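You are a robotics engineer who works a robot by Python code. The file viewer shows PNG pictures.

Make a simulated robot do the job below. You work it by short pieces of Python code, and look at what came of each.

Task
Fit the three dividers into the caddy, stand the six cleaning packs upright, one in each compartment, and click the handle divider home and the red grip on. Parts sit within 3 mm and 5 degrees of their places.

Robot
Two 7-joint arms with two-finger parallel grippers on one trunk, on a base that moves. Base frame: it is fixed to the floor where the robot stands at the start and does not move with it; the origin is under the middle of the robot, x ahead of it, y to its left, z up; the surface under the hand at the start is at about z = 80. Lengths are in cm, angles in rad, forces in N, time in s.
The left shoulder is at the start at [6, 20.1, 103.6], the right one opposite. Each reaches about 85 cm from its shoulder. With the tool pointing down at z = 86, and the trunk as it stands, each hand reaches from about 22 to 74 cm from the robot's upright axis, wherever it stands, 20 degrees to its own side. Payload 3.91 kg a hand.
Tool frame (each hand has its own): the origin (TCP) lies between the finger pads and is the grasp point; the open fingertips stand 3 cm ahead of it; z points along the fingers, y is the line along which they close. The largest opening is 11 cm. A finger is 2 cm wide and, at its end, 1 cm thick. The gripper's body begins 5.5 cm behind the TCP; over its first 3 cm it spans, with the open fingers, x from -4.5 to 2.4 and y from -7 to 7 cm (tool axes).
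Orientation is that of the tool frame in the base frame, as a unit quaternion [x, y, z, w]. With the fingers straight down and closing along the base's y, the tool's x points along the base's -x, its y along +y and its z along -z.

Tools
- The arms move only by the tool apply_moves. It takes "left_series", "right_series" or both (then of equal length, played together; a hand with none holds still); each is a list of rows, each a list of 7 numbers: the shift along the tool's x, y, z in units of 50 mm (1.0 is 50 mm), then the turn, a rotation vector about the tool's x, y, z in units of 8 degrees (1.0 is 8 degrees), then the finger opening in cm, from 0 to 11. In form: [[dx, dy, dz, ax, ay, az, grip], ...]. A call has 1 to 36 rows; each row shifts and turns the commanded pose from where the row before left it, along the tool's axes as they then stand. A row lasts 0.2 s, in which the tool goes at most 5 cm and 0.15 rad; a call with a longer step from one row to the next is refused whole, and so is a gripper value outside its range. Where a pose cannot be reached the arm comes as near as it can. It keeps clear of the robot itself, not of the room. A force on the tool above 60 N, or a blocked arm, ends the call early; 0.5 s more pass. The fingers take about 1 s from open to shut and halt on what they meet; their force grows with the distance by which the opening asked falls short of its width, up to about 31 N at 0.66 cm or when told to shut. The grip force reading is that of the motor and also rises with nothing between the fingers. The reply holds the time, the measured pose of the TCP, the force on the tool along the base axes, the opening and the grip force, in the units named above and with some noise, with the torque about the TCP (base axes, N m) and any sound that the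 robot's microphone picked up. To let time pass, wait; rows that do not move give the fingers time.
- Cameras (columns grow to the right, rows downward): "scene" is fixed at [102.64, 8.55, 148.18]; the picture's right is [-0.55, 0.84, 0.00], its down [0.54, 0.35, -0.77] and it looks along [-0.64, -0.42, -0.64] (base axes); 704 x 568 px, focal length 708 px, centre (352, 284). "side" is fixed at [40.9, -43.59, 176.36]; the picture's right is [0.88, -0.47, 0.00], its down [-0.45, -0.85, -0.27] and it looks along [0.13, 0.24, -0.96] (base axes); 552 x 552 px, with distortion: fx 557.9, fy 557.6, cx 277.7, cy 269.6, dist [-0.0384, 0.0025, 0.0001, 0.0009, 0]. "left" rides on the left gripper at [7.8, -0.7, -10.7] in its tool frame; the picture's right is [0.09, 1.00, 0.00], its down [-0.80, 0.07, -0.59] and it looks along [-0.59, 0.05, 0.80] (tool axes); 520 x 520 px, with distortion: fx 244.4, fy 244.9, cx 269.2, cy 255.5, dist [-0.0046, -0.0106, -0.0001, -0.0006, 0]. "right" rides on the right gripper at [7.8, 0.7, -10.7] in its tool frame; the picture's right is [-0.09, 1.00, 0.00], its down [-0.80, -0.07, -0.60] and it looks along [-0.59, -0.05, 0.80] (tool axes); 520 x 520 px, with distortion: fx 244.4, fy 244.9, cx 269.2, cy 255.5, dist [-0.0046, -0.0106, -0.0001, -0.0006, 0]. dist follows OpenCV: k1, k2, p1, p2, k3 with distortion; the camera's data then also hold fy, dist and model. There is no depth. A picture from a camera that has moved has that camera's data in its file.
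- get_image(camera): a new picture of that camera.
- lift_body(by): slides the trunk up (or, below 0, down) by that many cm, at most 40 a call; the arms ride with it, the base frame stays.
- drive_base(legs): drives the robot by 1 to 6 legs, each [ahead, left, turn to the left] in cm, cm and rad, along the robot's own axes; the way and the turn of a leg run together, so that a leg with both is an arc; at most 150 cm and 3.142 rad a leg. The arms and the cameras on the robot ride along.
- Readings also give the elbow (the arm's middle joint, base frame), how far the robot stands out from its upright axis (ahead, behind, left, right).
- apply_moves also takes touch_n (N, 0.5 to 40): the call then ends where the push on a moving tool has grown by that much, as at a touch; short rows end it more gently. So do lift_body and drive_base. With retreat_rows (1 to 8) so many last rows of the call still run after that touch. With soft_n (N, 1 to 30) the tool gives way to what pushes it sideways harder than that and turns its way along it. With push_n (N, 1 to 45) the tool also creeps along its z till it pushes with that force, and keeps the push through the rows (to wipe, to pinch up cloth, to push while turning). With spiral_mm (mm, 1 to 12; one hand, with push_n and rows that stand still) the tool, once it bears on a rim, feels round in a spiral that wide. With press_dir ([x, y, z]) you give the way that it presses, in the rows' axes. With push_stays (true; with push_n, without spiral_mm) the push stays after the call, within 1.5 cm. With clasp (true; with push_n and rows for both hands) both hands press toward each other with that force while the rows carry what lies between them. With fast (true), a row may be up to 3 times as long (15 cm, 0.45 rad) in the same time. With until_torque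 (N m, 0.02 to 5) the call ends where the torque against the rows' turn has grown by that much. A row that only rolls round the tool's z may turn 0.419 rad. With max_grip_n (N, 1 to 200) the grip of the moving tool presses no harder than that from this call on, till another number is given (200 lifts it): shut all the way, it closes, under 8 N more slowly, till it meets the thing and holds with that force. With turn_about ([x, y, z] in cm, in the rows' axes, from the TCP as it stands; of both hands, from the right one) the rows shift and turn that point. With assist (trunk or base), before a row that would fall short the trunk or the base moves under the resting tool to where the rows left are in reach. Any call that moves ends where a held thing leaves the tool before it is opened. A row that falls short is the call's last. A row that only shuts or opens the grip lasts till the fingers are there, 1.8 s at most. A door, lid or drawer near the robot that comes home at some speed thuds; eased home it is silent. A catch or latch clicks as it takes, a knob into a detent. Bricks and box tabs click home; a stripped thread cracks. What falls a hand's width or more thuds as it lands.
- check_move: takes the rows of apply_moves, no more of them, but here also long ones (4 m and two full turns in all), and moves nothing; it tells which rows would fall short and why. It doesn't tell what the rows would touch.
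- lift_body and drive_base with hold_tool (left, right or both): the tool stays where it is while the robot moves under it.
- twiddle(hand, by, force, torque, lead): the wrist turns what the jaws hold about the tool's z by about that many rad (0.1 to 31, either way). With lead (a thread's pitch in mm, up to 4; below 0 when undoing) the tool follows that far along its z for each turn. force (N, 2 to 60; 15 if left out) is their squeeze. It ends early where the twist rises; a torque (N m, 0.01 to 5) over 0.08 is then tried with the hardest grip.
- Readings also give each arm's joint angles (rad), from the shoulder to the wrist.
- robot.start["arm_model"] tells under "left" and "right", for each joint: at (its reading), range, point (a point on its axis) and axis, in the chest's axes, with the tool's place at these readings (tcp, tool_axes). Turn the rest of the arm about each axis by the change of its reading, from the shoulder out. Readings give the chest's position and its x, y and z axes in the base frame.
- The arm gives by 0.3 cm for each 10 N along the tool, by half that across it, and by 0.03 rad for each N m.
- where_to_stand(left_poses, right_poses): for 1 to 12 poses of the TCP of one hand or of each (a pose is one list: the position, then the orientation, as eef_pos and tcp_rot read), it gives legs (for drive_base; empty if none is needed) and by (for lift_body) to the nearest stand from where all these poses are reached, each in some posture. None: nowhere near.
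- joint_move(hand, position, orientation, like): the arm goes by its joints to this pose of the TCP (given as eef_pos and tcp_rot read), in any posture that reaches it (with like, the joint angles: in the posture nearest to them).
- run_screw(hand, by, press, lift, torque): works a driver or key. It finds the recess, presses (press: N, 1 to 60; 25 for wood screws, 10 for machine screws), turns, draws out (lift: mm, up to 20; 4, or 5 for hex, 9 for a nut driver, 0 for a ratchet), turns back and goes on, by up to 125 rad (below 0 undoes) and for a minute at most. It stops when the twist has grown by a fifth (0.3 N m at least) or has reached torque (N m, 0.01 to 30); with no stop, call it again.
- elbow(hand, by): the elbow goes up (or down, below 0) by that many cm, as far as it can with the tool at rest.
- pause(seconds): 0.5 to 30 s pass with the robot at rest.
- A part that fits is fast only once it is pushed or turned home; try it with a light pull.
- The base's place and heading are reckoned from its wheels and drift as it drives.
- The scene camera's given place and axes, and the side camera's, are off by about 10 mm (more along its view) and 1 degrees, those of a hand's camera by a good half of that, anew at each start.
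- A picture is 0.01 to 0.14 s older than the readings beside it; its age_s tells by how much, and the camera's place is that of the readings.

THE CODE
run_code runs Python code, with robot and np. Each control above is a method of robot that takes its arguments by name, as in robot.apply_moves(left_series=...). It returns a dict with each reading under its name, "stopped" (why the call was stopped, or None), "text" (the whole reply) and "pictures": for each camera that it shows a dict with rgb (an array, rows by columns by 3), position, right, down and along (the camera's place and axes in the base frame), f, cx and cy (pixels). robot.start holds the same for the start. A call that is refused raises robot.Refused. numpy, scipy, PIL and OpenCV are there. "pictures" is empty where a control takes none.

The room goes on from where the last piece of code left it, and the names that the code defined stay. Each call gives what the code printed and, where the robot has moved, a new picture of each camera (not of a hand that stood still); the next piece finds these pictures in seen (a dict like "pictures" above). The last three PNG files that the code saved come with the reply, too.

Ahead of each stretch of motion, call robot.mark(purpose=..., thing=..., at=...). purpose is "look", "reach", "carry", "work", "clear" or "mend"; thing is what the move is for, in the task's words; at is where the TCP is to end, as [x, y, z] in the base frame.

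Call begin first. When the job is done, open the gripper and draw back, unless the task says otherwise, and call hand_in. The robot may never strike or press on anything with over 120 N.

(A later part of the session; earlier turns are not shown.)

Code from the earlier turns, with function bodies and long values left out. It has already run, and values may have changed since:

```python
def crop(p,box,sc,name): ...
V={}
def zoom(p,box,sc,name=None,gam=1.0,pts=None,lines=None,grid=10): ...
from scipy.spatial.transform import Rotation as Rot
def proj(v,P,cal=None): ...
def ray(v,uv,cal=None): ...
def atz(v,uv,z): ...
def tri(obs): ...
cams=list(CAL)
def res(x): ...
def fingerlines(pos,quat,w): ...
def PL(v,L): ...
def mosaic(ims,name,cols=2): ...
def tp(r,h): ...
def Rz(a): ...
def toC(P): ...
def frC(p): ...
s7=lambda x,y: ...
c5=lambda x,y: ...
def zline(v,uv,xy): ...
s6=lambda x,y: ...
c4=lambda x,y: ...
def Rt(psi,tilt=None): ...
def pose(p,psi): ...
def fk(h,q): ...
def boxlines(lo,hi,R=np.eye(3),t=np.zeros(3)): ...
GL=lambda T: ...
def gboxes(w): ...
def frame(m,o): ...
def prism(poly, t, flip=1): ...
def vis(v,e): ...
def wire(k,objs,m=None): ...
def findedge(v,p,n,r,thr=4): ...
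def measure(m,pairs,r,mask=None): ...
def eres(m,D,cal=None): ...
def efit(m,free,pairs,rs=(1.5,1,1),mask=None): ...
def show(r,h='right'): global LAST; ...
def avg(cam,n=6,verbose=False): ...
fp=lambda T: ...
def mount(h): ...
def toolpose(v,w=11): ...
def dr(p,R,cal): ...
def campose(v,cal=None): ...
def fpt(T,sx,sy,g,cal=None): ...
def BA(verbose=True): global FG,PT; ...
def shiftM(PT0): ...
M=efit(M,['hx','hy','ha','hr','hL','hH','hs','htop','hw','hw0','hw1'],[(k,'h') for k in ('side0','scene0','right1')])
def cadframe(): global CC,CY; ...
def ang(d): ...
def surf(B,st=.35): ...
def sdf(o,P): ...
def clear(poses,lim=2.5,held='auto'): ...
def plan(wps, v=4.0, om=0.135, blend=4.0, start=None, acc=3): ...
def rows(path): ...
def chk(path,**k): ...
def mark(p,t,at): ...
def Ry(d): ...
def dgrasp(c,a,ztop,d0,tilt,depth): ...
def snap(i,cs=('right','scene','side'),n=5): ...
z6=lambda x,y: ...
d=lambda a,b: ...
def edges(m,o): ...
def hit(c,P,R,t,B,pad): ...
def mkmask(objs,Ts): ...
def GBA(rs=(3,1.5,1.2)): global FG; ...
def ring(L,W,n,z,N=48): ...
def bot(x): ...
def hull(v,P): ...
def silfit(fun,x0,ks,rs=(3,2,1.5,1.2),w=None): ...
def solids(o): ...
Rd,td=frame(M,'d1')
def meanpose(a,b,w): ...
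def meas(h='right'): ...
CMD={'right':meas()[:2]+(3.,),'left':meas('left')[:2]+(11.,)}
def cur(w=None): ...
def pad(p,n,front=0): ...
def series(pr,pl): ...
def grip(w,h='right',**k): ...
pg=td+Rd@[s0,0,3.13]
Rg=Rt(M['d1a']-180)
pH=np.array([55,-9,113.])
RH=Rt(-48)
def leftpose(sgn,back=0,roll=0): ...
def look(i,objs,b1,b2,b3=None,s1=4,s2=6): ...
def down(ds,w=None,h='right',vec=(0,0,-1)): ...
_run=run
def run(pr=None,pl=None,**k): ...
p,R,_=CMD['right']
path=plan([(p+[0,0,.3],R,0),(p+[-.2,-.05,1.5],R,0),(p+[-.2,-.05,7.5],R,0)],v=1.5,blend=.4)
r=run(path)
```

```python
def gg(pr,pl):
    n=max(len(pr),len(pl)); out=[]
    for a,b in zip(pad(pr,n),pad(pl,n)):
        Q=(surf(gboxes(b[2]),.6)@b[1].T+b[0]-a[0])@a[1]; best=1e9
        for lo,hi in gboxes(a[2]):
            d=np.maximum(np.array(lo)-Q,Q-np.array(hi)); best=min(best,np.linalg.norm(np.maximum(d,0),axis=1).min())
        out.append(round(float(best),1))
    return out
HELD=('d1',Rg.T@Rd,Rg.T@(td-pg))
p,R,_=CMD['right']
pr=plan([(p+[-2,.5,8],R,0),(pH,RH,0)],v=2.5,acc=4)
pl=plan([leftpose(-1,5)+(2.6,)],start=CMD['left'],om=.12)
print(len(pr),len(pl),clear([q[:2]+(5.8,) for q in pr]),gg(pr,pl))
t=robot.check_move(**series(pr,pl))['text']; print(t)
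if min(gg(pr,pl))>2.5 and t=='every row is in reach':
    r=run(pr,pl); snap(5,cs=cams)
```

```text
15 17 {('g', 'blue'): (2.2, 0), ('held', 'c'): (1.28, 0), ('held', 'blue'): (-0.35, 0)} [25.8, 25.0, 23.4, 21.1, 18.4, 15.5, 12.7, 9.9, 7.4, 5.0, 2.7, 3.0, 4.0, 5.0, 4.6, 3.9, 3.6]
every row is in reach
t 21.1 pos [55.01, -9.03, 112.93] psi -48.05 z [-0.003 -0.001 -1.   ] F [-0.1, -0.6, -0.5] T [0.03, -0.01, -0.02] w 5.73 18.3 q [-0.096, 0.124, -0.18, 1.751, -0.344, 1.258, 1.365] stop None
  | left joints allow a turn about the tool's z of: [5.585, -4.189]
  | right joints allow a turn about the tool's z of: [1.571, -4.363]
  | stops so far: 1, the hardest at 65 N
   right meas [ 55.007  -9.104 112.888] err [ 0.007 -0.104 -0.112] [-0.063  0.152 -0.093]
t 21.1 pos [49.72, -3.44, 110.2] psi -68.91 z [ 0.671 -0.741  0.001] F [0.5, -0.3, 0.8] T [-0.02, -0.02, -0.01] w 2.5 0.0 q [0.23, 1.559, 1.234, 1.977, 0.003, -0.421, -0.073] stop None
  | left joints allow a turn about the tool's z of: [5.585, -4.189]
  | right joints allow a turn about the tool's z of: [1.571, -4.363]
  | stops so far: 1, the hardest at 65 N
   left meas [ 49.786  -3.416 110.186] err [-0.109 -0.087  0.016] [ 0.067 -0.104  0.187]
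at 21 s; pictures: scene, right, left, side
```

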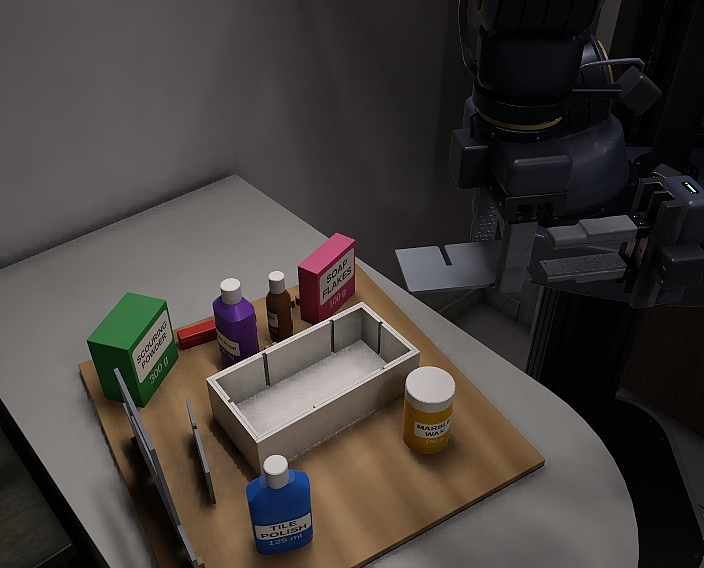

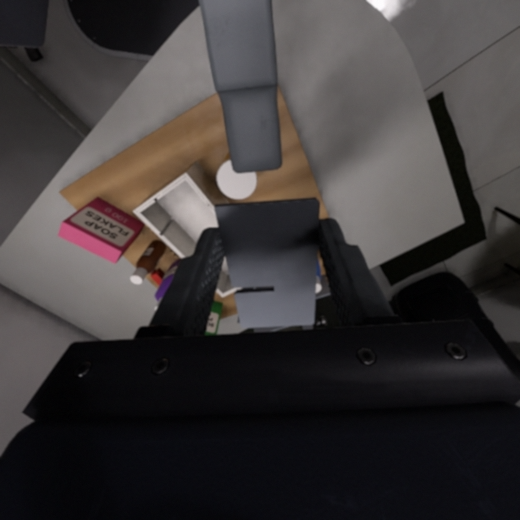

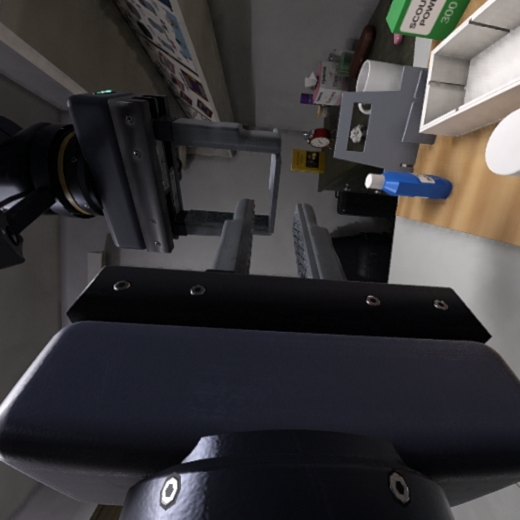

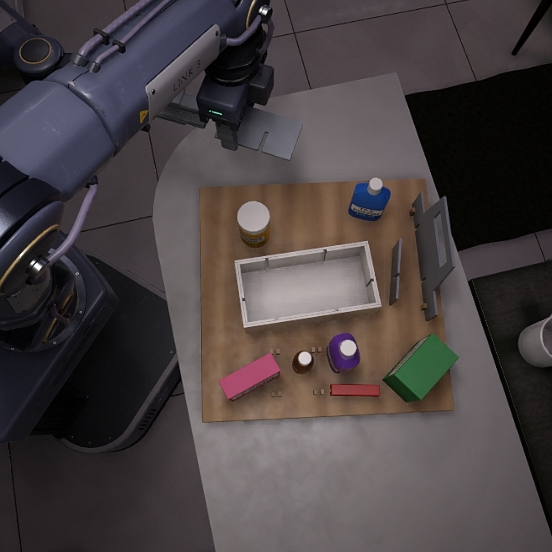

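```python
def setpose(m,o,R,t):
    a,p_,r_=Rot.from_matrix(R).as_euler('ZYX',degrees=True)
    m.update({o+'x':t[0],o+'y':t[1],o+'z':t[2],o+'a':a,o+'p':p_,o+'r':r_})
def heldpose(T): return T[1]@HELD[1],T[0]+T[1]@HELD[2]
Tr=meas(); Tl=meas('left'); M5=dict(M); setpose(M5,'d5',*heldpose(Tr))
six=lambda o:[o+c for c in 'xyzapr']
M5=efit(M5,six('d5'),[(k+'5','d5') for k in cams],rs=(3,2,1.2),mask=mkmask([],[Tr,Tl]))
R5,t5=frame(M5,'d5')
for T in (Tl,toolpose(V['left5']),Tr): print([T[1].T@(R5@q+t5-T[0]) for q in ([5.23,0,.25],[5.23,0,6.01],[2.4,0,3.13],[-5.23,0,3.13])])
mosaic([zoom(V['left5'],(220,115,330,255),6,gam=.6,lines=wire('left5',['d5'],M5),pts=proj(V['left5'],fp(toolpose(V['left5'],2.5)))),zoom(V['left5'],(220,115,330,255),6,gam=.6)],'a.png')
zoom(V['scene5'],(385,200,600,310),5,'b.png',gam=.6,lines=wire('scene5',['d5'],M5),pts=proj(V['scene5'],np.r_[fp(Tl),fp(Tr)]))
```

```text
{'d5x': 59.136, 'd5y': -9.133, 'd5z': 110.089, 'd5a': 130.768, 'd5p': 0.055, 'd5r': -89.771}
[('scene5', 'd5', 97, 0.18), ('side5', 'd5', 68, 0.3), ('left5', 'd5', 63, 0.31), ('right5', 'd5', 92, 0.18)]
[array([-2.968,  0.11 ,  5.281]), array([2.79 , 0.075, 5.138]), array([-0.019,  0.09 ,  8.038]), array([ 0.17 ,  0.085, 15.666])]
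[array([-2.903,  0.098,  5.255]), array([2.855, 0.058, 5.111]), array([0.047, 0.075, 8.012]), array([ 0.238,  0.069, 15.639])]
[array([2.452, 2.915, 2.797]), array([ 2.566, -2.844,  2.79 ]), array([-0.321, -0.021,  2.789]), array([-7.949, -0.173,  2.774])]
at 21 s; pictures: a.png, b.png
```

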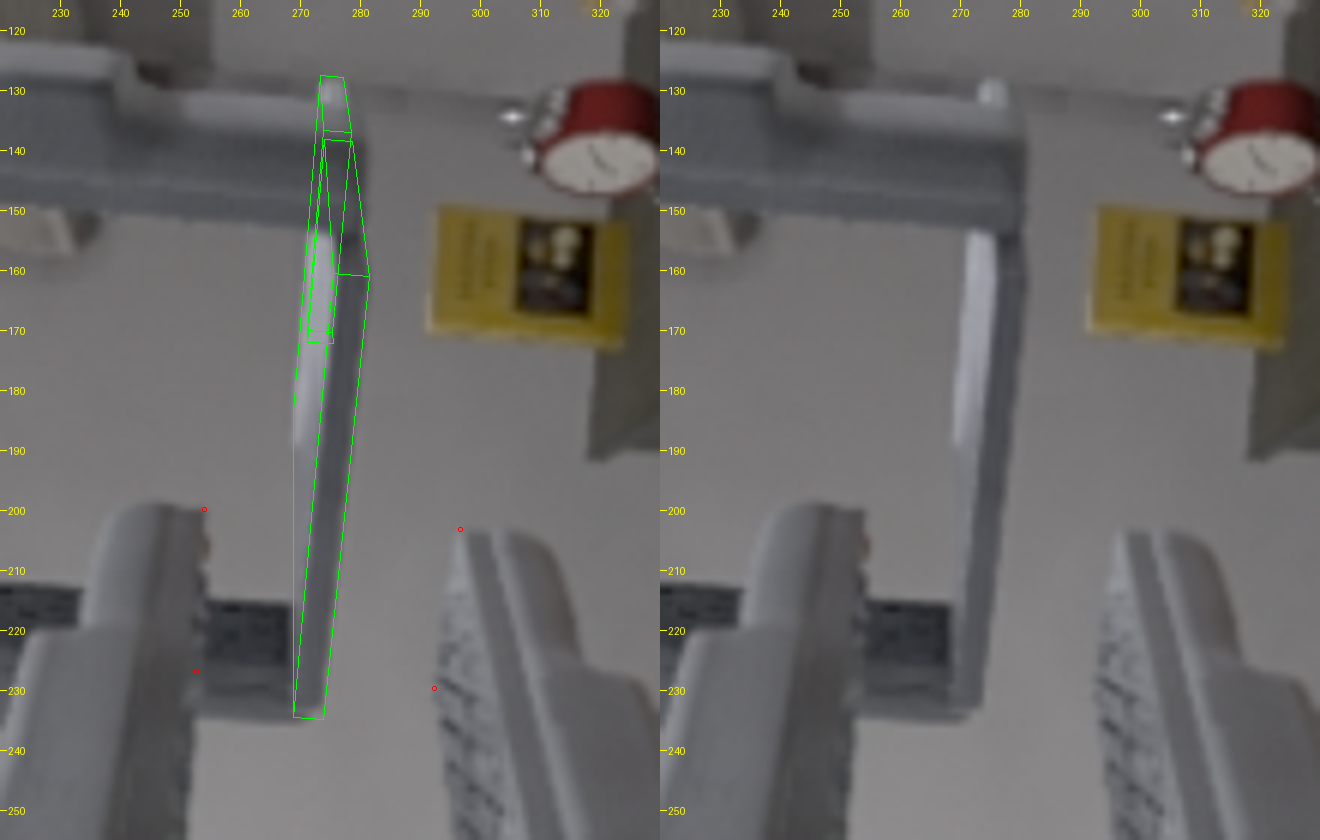

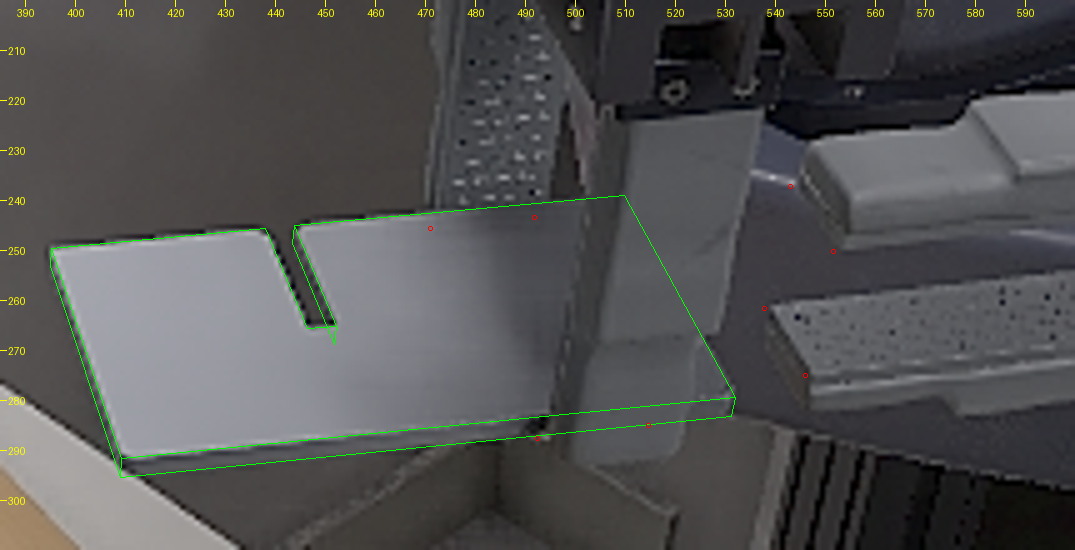

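```python
p,R,g=CMD['left']; pL=p+R@[0,.05,5.0]
mark('mend','fallen cross divider',pL)
r=run(pl=plan([(pL,R,1.6)],start=CMD['left'],v=1.6))
r=grip(0.,'left')
```

```text
t 22.8 pos [53.01, -6.95, 110.17] psi 21.06 z [ 0.671 -0.742 -0.001] F [0.1, -0.1, -0.3] T [-0.01, 0.02, 0.0] w 1.59 0.0 q [0.094, 1.6, 1.232, 1.82, 0.003, -0.405, -0.065] stop None
  | left joints allow a turn about the tool's z of: [5.585, -4.014]
  | stops so far: 1, the hardest at 65 N
   left meas [ 53.086  -7.058 110.17 ] err [-0.154 -0.013  0.05 ] [0.082 0.067 0.2  ]
t 23.5 pos [53.21, -7.03, 110.16] psi 66.05 z [ 0.67  -0.742 -0.004] F [-0.2, -0.3, 0.3] T [0.01, 0.01, 0.0] w 0.37 30.9 q [0.094, 1.597, 1.23, 1.817, 0.005, -0.401, -0.065] stop None
  | right_mean force: [0.07, -0.17, -0.06]
  | left joints allow a turn about the tool's z of: [5.585, -4.014]
  | stops so far: 1, the hardest at 65 N
   left meas [ 53.235  -7.048 110.132] err [-0.005 -0.002  0.012] [0.061 0.156 0.168]
at 24 s; pictures: scene, left, side
```

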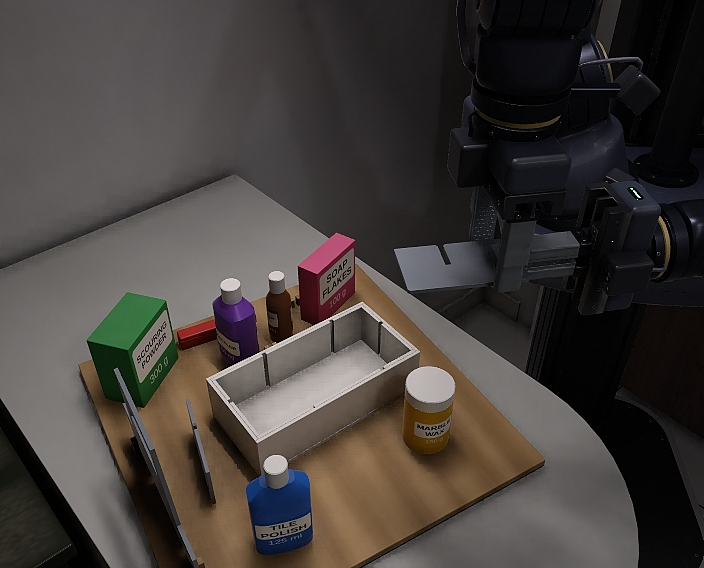

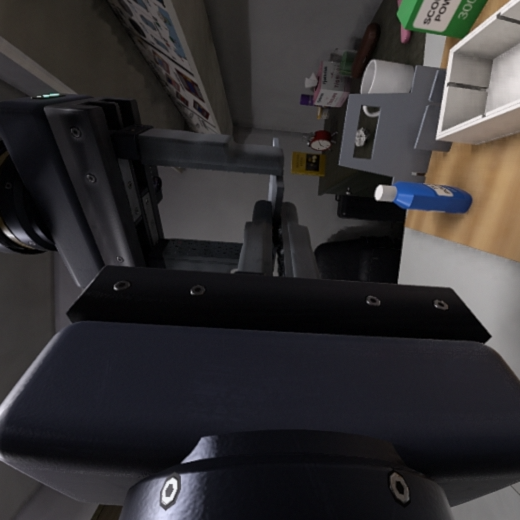

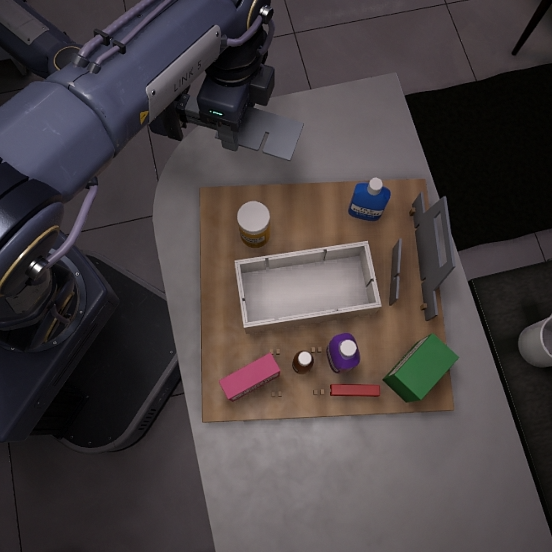

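```python
p,R,_=CMD['right']; pT=p-R[:,0]*2.55
pl0,Rl0,_=CMD['left']; Rl1=Rot.from_rotvec(np.cross(-RH[:,1],[0,0,1.])*np.pi/2).as_matrix()@Rl0
print(Rl1)
mark('mend','fallen cross divider',pT)
r=grip(8.,max_grip_n=200)
pr=plan([(pT,R,8.)],v=.6); pl=plan([(pl0,Rl1,0.)],start=CMD['left'],om=.145,acc=2)
print(gg(pr,pl))
r=run(pr,pl); snap(6,cs=cams)
Tr=meas(); Tl=meas('left'); M6=dict(M); Q=Rl1@Rl0.T; setpose(M6,'d5',Q@R5,Q@(t5-pl0)+pl0)
M6=efit(M6,six('d5'),[(k+'6','d5') for k in cams],rs=(3,2,1.2),mask=mkmask([],[Tr,Tl]))
R6,t6=frame(M6,'d5')
for T in (toolpose(V['right6']),Tr): print([T[1].T@(R6@q+t6-T[0]) for q in ([5.23,0,.25],[5.23,0,6.01],[-5.23,0,.25],[-5.23,0,6.01])])
mosaic([zoom(V['right6'],(220,105,330,340),4,gam=.6,lines=wire('right6',['d5'],M6)),zoom(V['right6'],(220,105,330,340),4,gam=.6)],'a.png')
zoom(V['scene6'],(385,200,600,310),5,'b.png',gam=.6,lines=wire('scene6',['d5'],M6),pts=proj(V['scene6'],np.r_[fp(Tl),fp(Tr)]))
```

```text
[[ 0.    -0.743  0.669]
 [-0.    -0.669 -0.743]
 [ 1.    -0.    -0.   ]]
t 24.5 pos [55.05, -9.05, 112.93] psi -48.05 z [-0.004 -0.    -1.   ] F [0.1, 0.3, -0.5] T [-0.02, 0.02, 0.01] w 8.04 0.1 q [-0.094, 0.126, -0.18, 1.749, -0.342, 1.26, 1.363] stop None
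  | right_mean force: [0.17, 0.26, 0.7]
  | right joints allow a turn about the tool's z of: [1.571, -4.363]
  | stops so far: 1, the hardest at 65 N
   right meas [ 54.991  -9.128 112.97 ] err [-0.009 -0.128 -0.03 ] [-0.053  0.253 -0.114]
[3.0, 2.9, 2.8, 2.7, 2.6, 2.6, 2.7, 2.8, 2.8, 2.9, 3.0, 3.1, 3.1]
t 27.3 pos [56.68, -10.98, 112.93] psi -48.05 z [-0.004 -0.    -1.   ] F [-0.3, -0.3, 0.2] T [0.0, 0.0, 0.02] w 8.04 0.0 q [-0.051, 0.143, -0.206, 1.705, -0.332, 1.26, 1.285] stop None
  | left joints allow a turn about the tool's z of: [6.283, -2.443]
  | right joints allow a turn about the tool's z of: [1.745, -4.363]
  | stops so far: 1, the hardest at 65 N
   right meas [ 56.639 -10.942 112.904] err [-0.068 -0.047 -0.096] [ 0.028  0.274 -0.099]
t 27.3 pos [53.22, -7.09, 110.01] psi 132.02 z [ 0.669 -0.743  0.001] F [-0.2, 0.5, 0.7] T [-0.02, -0.03, 0.02] w 0.37 31.1 q [0.154, 1.85, 1.44, 1.815, 0.4, -0.454, 0.855] stop None
  | left joints allow a turn about the tool's z of: [6.283, -2.443]
  | right joints allow a turn about the tool's z of: [1.745, -4.363]
  | stops so far: 1, the hardest at 65 N
   left meas [ 53.186  -7.181 110.048] err [-0.054 -0.136 -0.072] [-0.013  0.006 -0.01 ]
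{'d5x': 56.93, 'd5y': -11.259, 'd5z': 107.195, 'd5a': 131.917, 'd5p': 1.432, 'd5r': 0.057}
[('scene6', 'd5', 108, 0.24), ('side6', 'd5', 45, 0.42), ('left6', 'd5', 42, 0.3), ('right6', 'd5', 115, 0.22)]
[array([4.724, 0.022, 5.585]), array([ 4.892,  0.011, -0.173]), array([-5.732,  0.033,  5.279]), array([-5.563,  0.021, -0.479])]
[array([4.784, 0.022, 5.607]), array([ 4.948,  0.009, -0.151]), array([-5.672,  0.024,  5.309]), array([-5.507,  0.011, -0.449])]
at 27 s; pictures: scene, right, left, side, a.png, b.png
```

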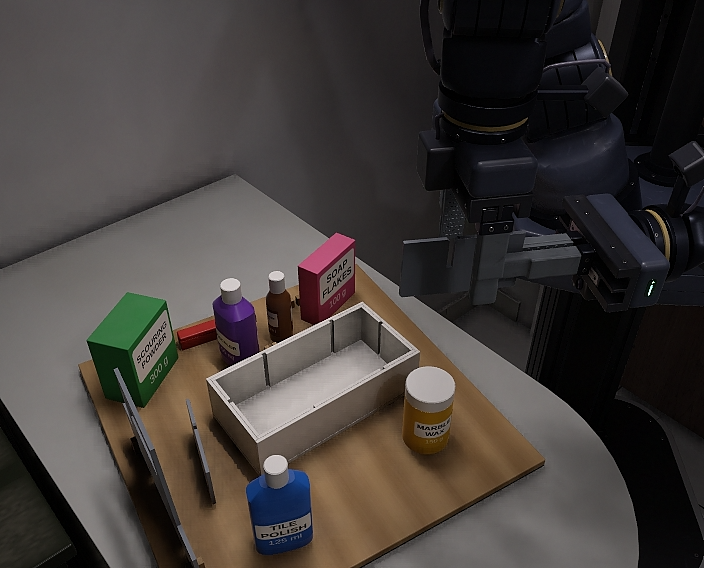

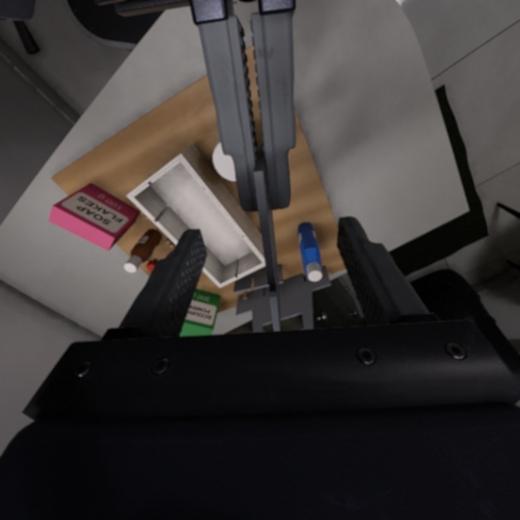

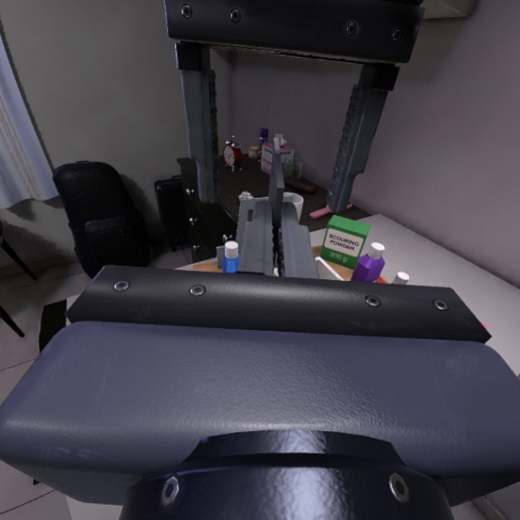

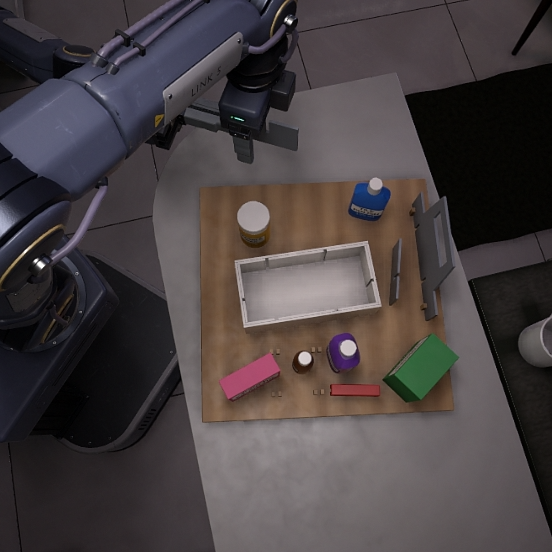

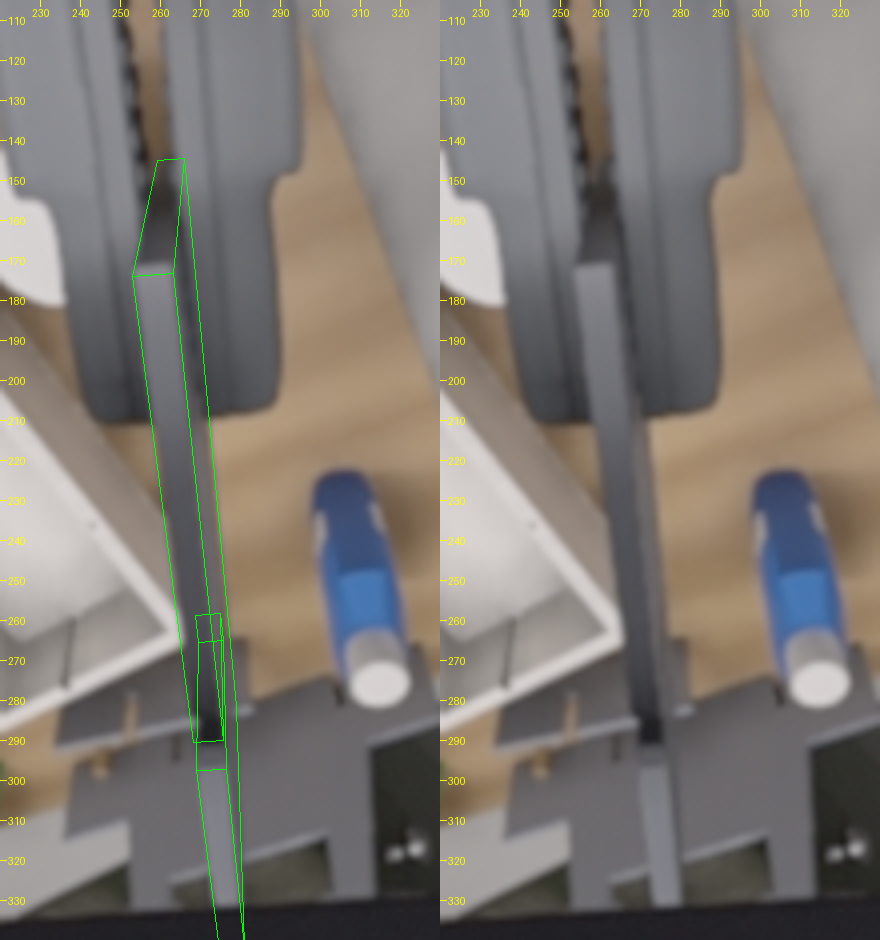

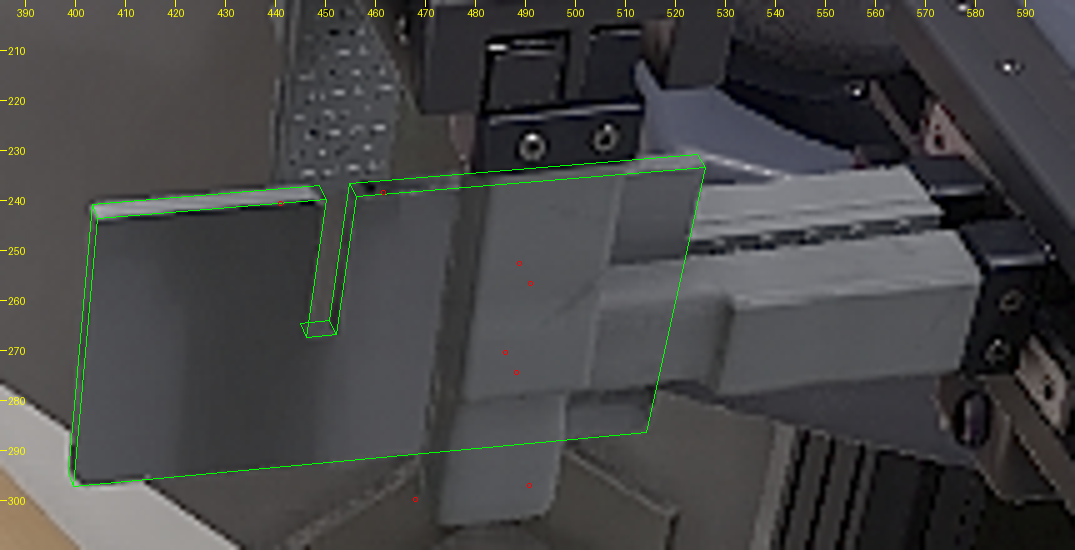

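```python
r=grip(0.)
assert .2<r['right_grip_width']<.5
p,R,_=CMD['left']; pk=p-R[:,2]*17+np.array([1.5,4.5,5])
mark('clear','first cross divider',pk)
r=grip(2.5,'left')
pl=plan([(p-R[:,2]*7,R,2.5),(pk,R,2.5)],start=CMD['left'],v=3,blend=3)
print(pk,gg([CMD['right']],pl)); t=robot.check_move(left_series=rows(pl))['text']; print(t)
if t=='every row is in reach': r=run(pl=pl)
snap(7,cs=cams)
Tr=meas(); Tl=meas('left')
M7=efit(M6,six('d5'),[(k+'7','d5') for k in cams],rs=(3,2,1.2),mask=mkmask([],[Tr,Tl]))
R7,t7=frame(M7,'d5')
COR=np.array([[5.23,0,.25],[5.23,0,6.01],[-5.23,0,.25],[-5.23,0,6.01]])
for T in (toolpose(V['right7']),Tr): print((COR@R7.T+t7-T[0])@T[1])
mosaic([zoom(V['right7'],(220,125,300,245),8,gam=.6,lines=wire('right7',['d5'],M7)),zoom(V['right7'],(220,125,300,245),8,gam=.6)],'a.png')
zoom(V['scene7'],(385,200,550,310),7,'b.png',gam=.6,lines=wire('scene7',['d5'],M7),pts=proj(V['scene7'],fp(Tr)))
```

```text
t 28.5 pos [56.71, -11.01, 112.94] psi -48.05 z [-0.002  0.005 -1.   ] F [0.0, -0.6, -0.6] T [-0.03, -0.02, -0.02] w 0.33 30.7 q [-0.049, 0.14, -0.208, 1.707, -0.328, 1.257, 1.279] stop None
  | right_mean force: [-0.15, -0.16, -0.22]
  | right joints allow a turn about the tool's z of: [1.745, -4.363]
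  | stops so far: 1, the hardest at 65 N
   right meas [ 56.66  -11.036 112.915] err [-0.046 -0.141 -0.085] [ 0.353  0.095 -0.047]
t 29.3 pos [53.11, -7.06, 110.19] psi 132.09 z [ 0.67  -0.742  0.   ] F [0.4, -0.7, -0.4] T [-0.02, -0.01, 0.01] w 2.44 0.1 q [0.157, 1.847, 1.44, 1.817, 0.403, -0.454, 0.853] stop None
  | right_mean force: [-0.26, 0.42, 0.27]
  | left joints allow a turn about the tool's z of: [6.283, -2.443]
  | stops so far: 1, the hardest at 65 N
   left meas [ 53.133  -6.985 110.247] err [-0.107  0.06   0.127] [0.046 0.015 0.098]
[ 43.365  10.088 115.12 ] [1.2, 2.2, 4.2, 7.1, 10.0, 9.6, 9.9, 11.0, 12.0, 12.6]
every row is in reach
t 31.6 pos [43.18, 10.23, 115.15] psi 132.02 z [ 0.669 -0.743 -0.001] F [0.4, -0.1, 0.2] T [0.05, -0.03, 0.01] w 2.44 0.0 q [0.7, 1.332, 1.442, 2.201, 0.744, -0.171, 0.906] stop None
  | left joints allow a turn about the tool's z of: [6.283, -2.967]
  | stops so far: 1, the hardest at 65 N
   left meas [ 43.232  10.249 115.159] err [-0.133  0.161  0.039] [ 0.069 -0.004 -0.018]
{'d5x': 56.87, 'd5y': -11.248, 'd5z': 107.146, 'd5a': 132.109, 'd5p': 1.447, 'd5r': -0.288}
[('scene7', 'd5', 120, 0.19), ('side7', 'd5', 53, 0.16), ('left7', 'd5', 19, 0.63), ('right7', 'd5', 63, 0.44)]
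[[ 4.781  0.027  5.781]
 [ 4.953  0.005  0.024]
 [-5.674  0.07   5.47 ]
 [-5.502  0.049 -0.288]]
[[ 4.815 -0.033  5.751]
 [ 4.989 -0.052 -0.006]
 [-5.64   0.004  5.436]
 [-5.467 -0.015 -0.321]]
at 32 s; pictures: scene, right, left, side, a.png, b.png
```

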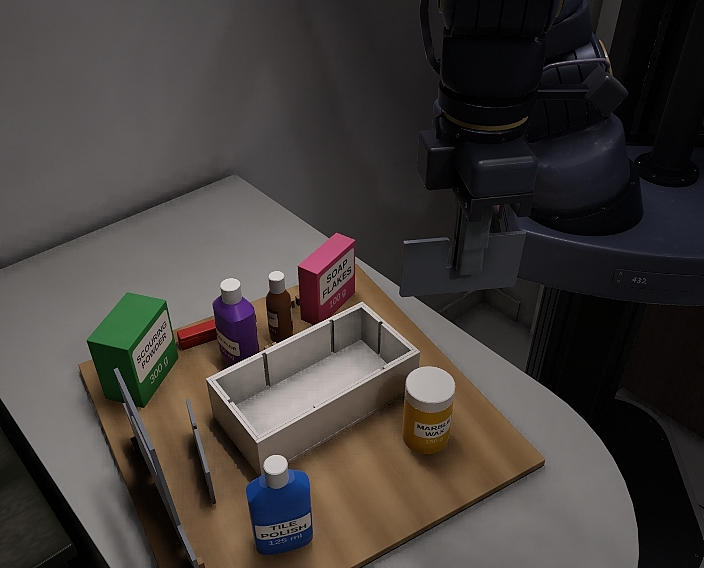

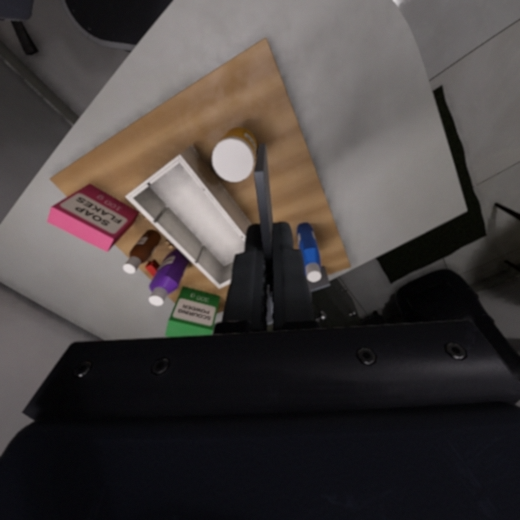

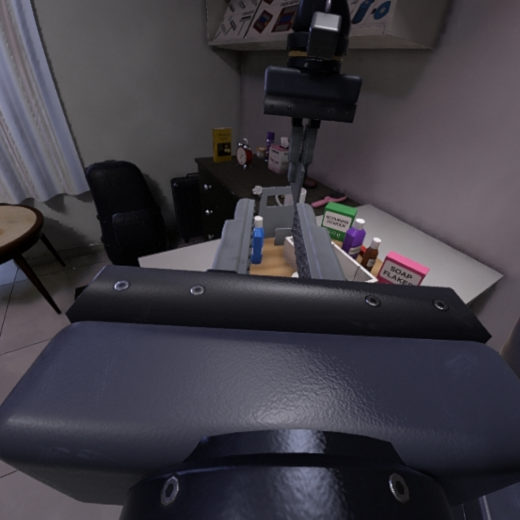

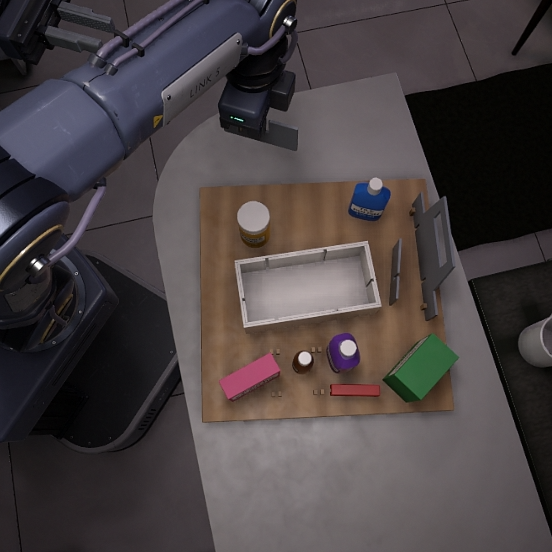

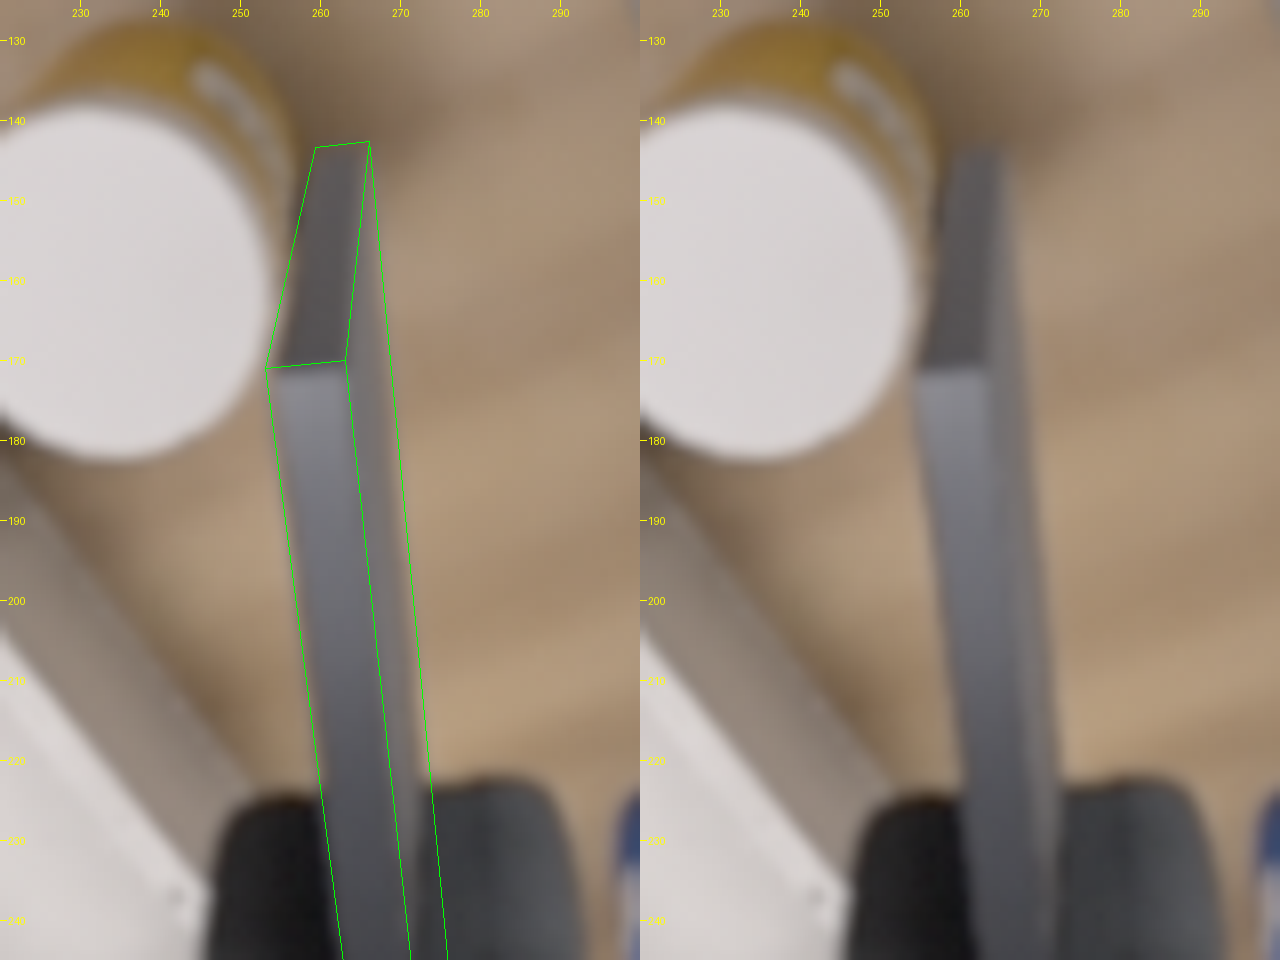

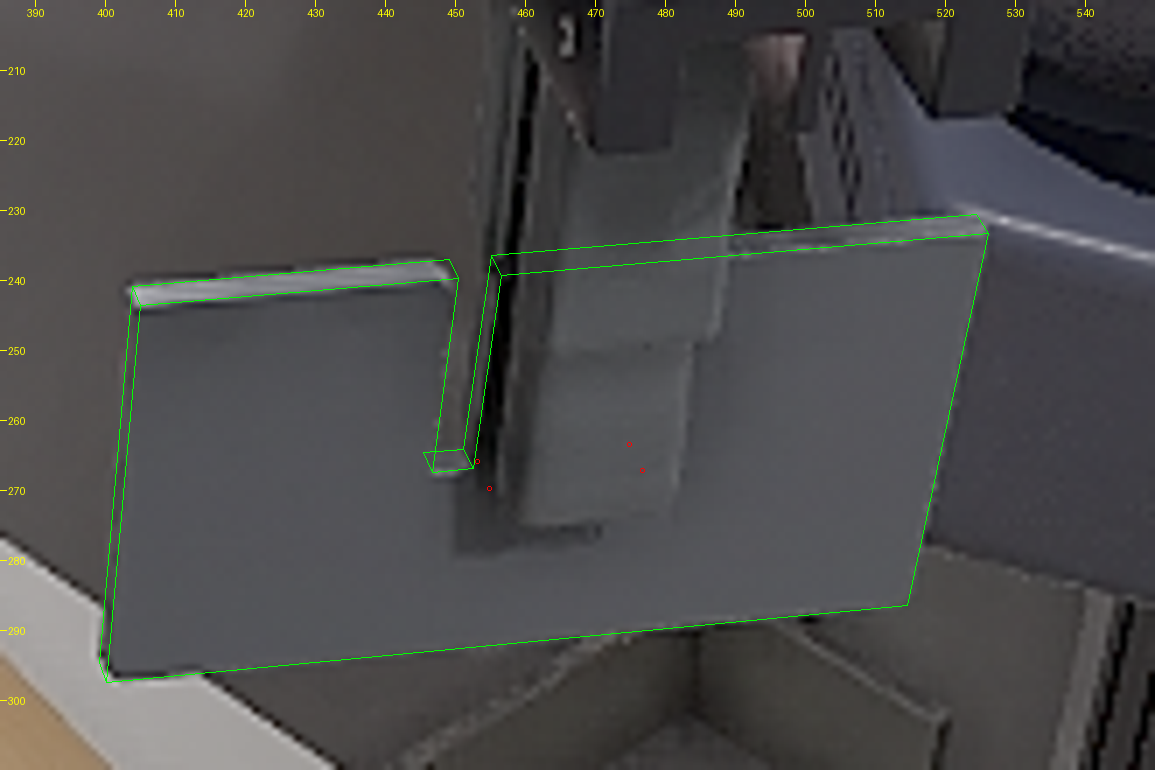

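```python
def inhand(x,z,pitch,y=0): # plate frame in tool frame
    return Ry(pitch)@np.diag([1.,-1,-1]),np.array([x,y,z])
Rh,th=inhand(-.437,5.86,-1.7); print(COR@Rh.T+th)
HELD=('d1',Rh,th)
def tool4(Ro,to): R=Ro@HELD[1].T; return to-R@HELD[2],R
def dplace(g,h): return tool4(Rz(CY+np.pi/2),frC([M[g],0,M['cz']+h-.25]))
a=dplace('g2',7); b=dplace('g2',.6)
pr=plan([a+(0,),b+(0,)],v=3.2,om=.12,acc=4)
print(len(pr),b,clear([q[:2]+(.4,) for q in pr]))
t=robot.check_move(right_series=rows(pr))['text']; print(t)
mark('carry','first cross divider',dplace('g2',-6)[0])
if t=='every row is in reach':
    r=run(pr); snap(8); Tr=meas(); setpose(M,'d1',*heldpose(Tr))
    look(8,['c','d1'],(90,40,440,340),(190,300,400,470),(230,200,400,340),3,5)
```

```text
[[ 4.798  0.     5.765]
 [ 4.969  0.     0.008]
 [-5.657  0.     5.455]
 [-5.486  0.    -0.303]]
16 (array([ 59.258, -29.264,  93.701]), array([[ 0.364,  0.931,  0.011],
       [ 0.931, -0.364,  0.028],
       [ 0.03 ,  0.   , -1.   ]])) {('held', 'c'): (0.57, 15)}
every row is in reach
t 35.0 pos [59.03, -29.27, 93.59] psi -111.50 z [ 0.005  0.028 -1.   ] F [0.3, 0.6, 0.1] T [-0.02, 0.04, -0.03] w 0.34 31.1 q [0.45, 0.445, -0.445, 1.773, -0.028, 0.702, 1.628] stop None
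  | right joints allow a turn about the tool's z of: [2.269, -5.411]
  | stops so far: 1, the hardest at 65 N
   right meas [ 58.986 -29.359  93.688] err [-0.273 -0.095 -0.012] [-0.041  0.27  -0.099]
at 35 s; pictures: scene, right, left, side, a.png, b.png, c.png
```

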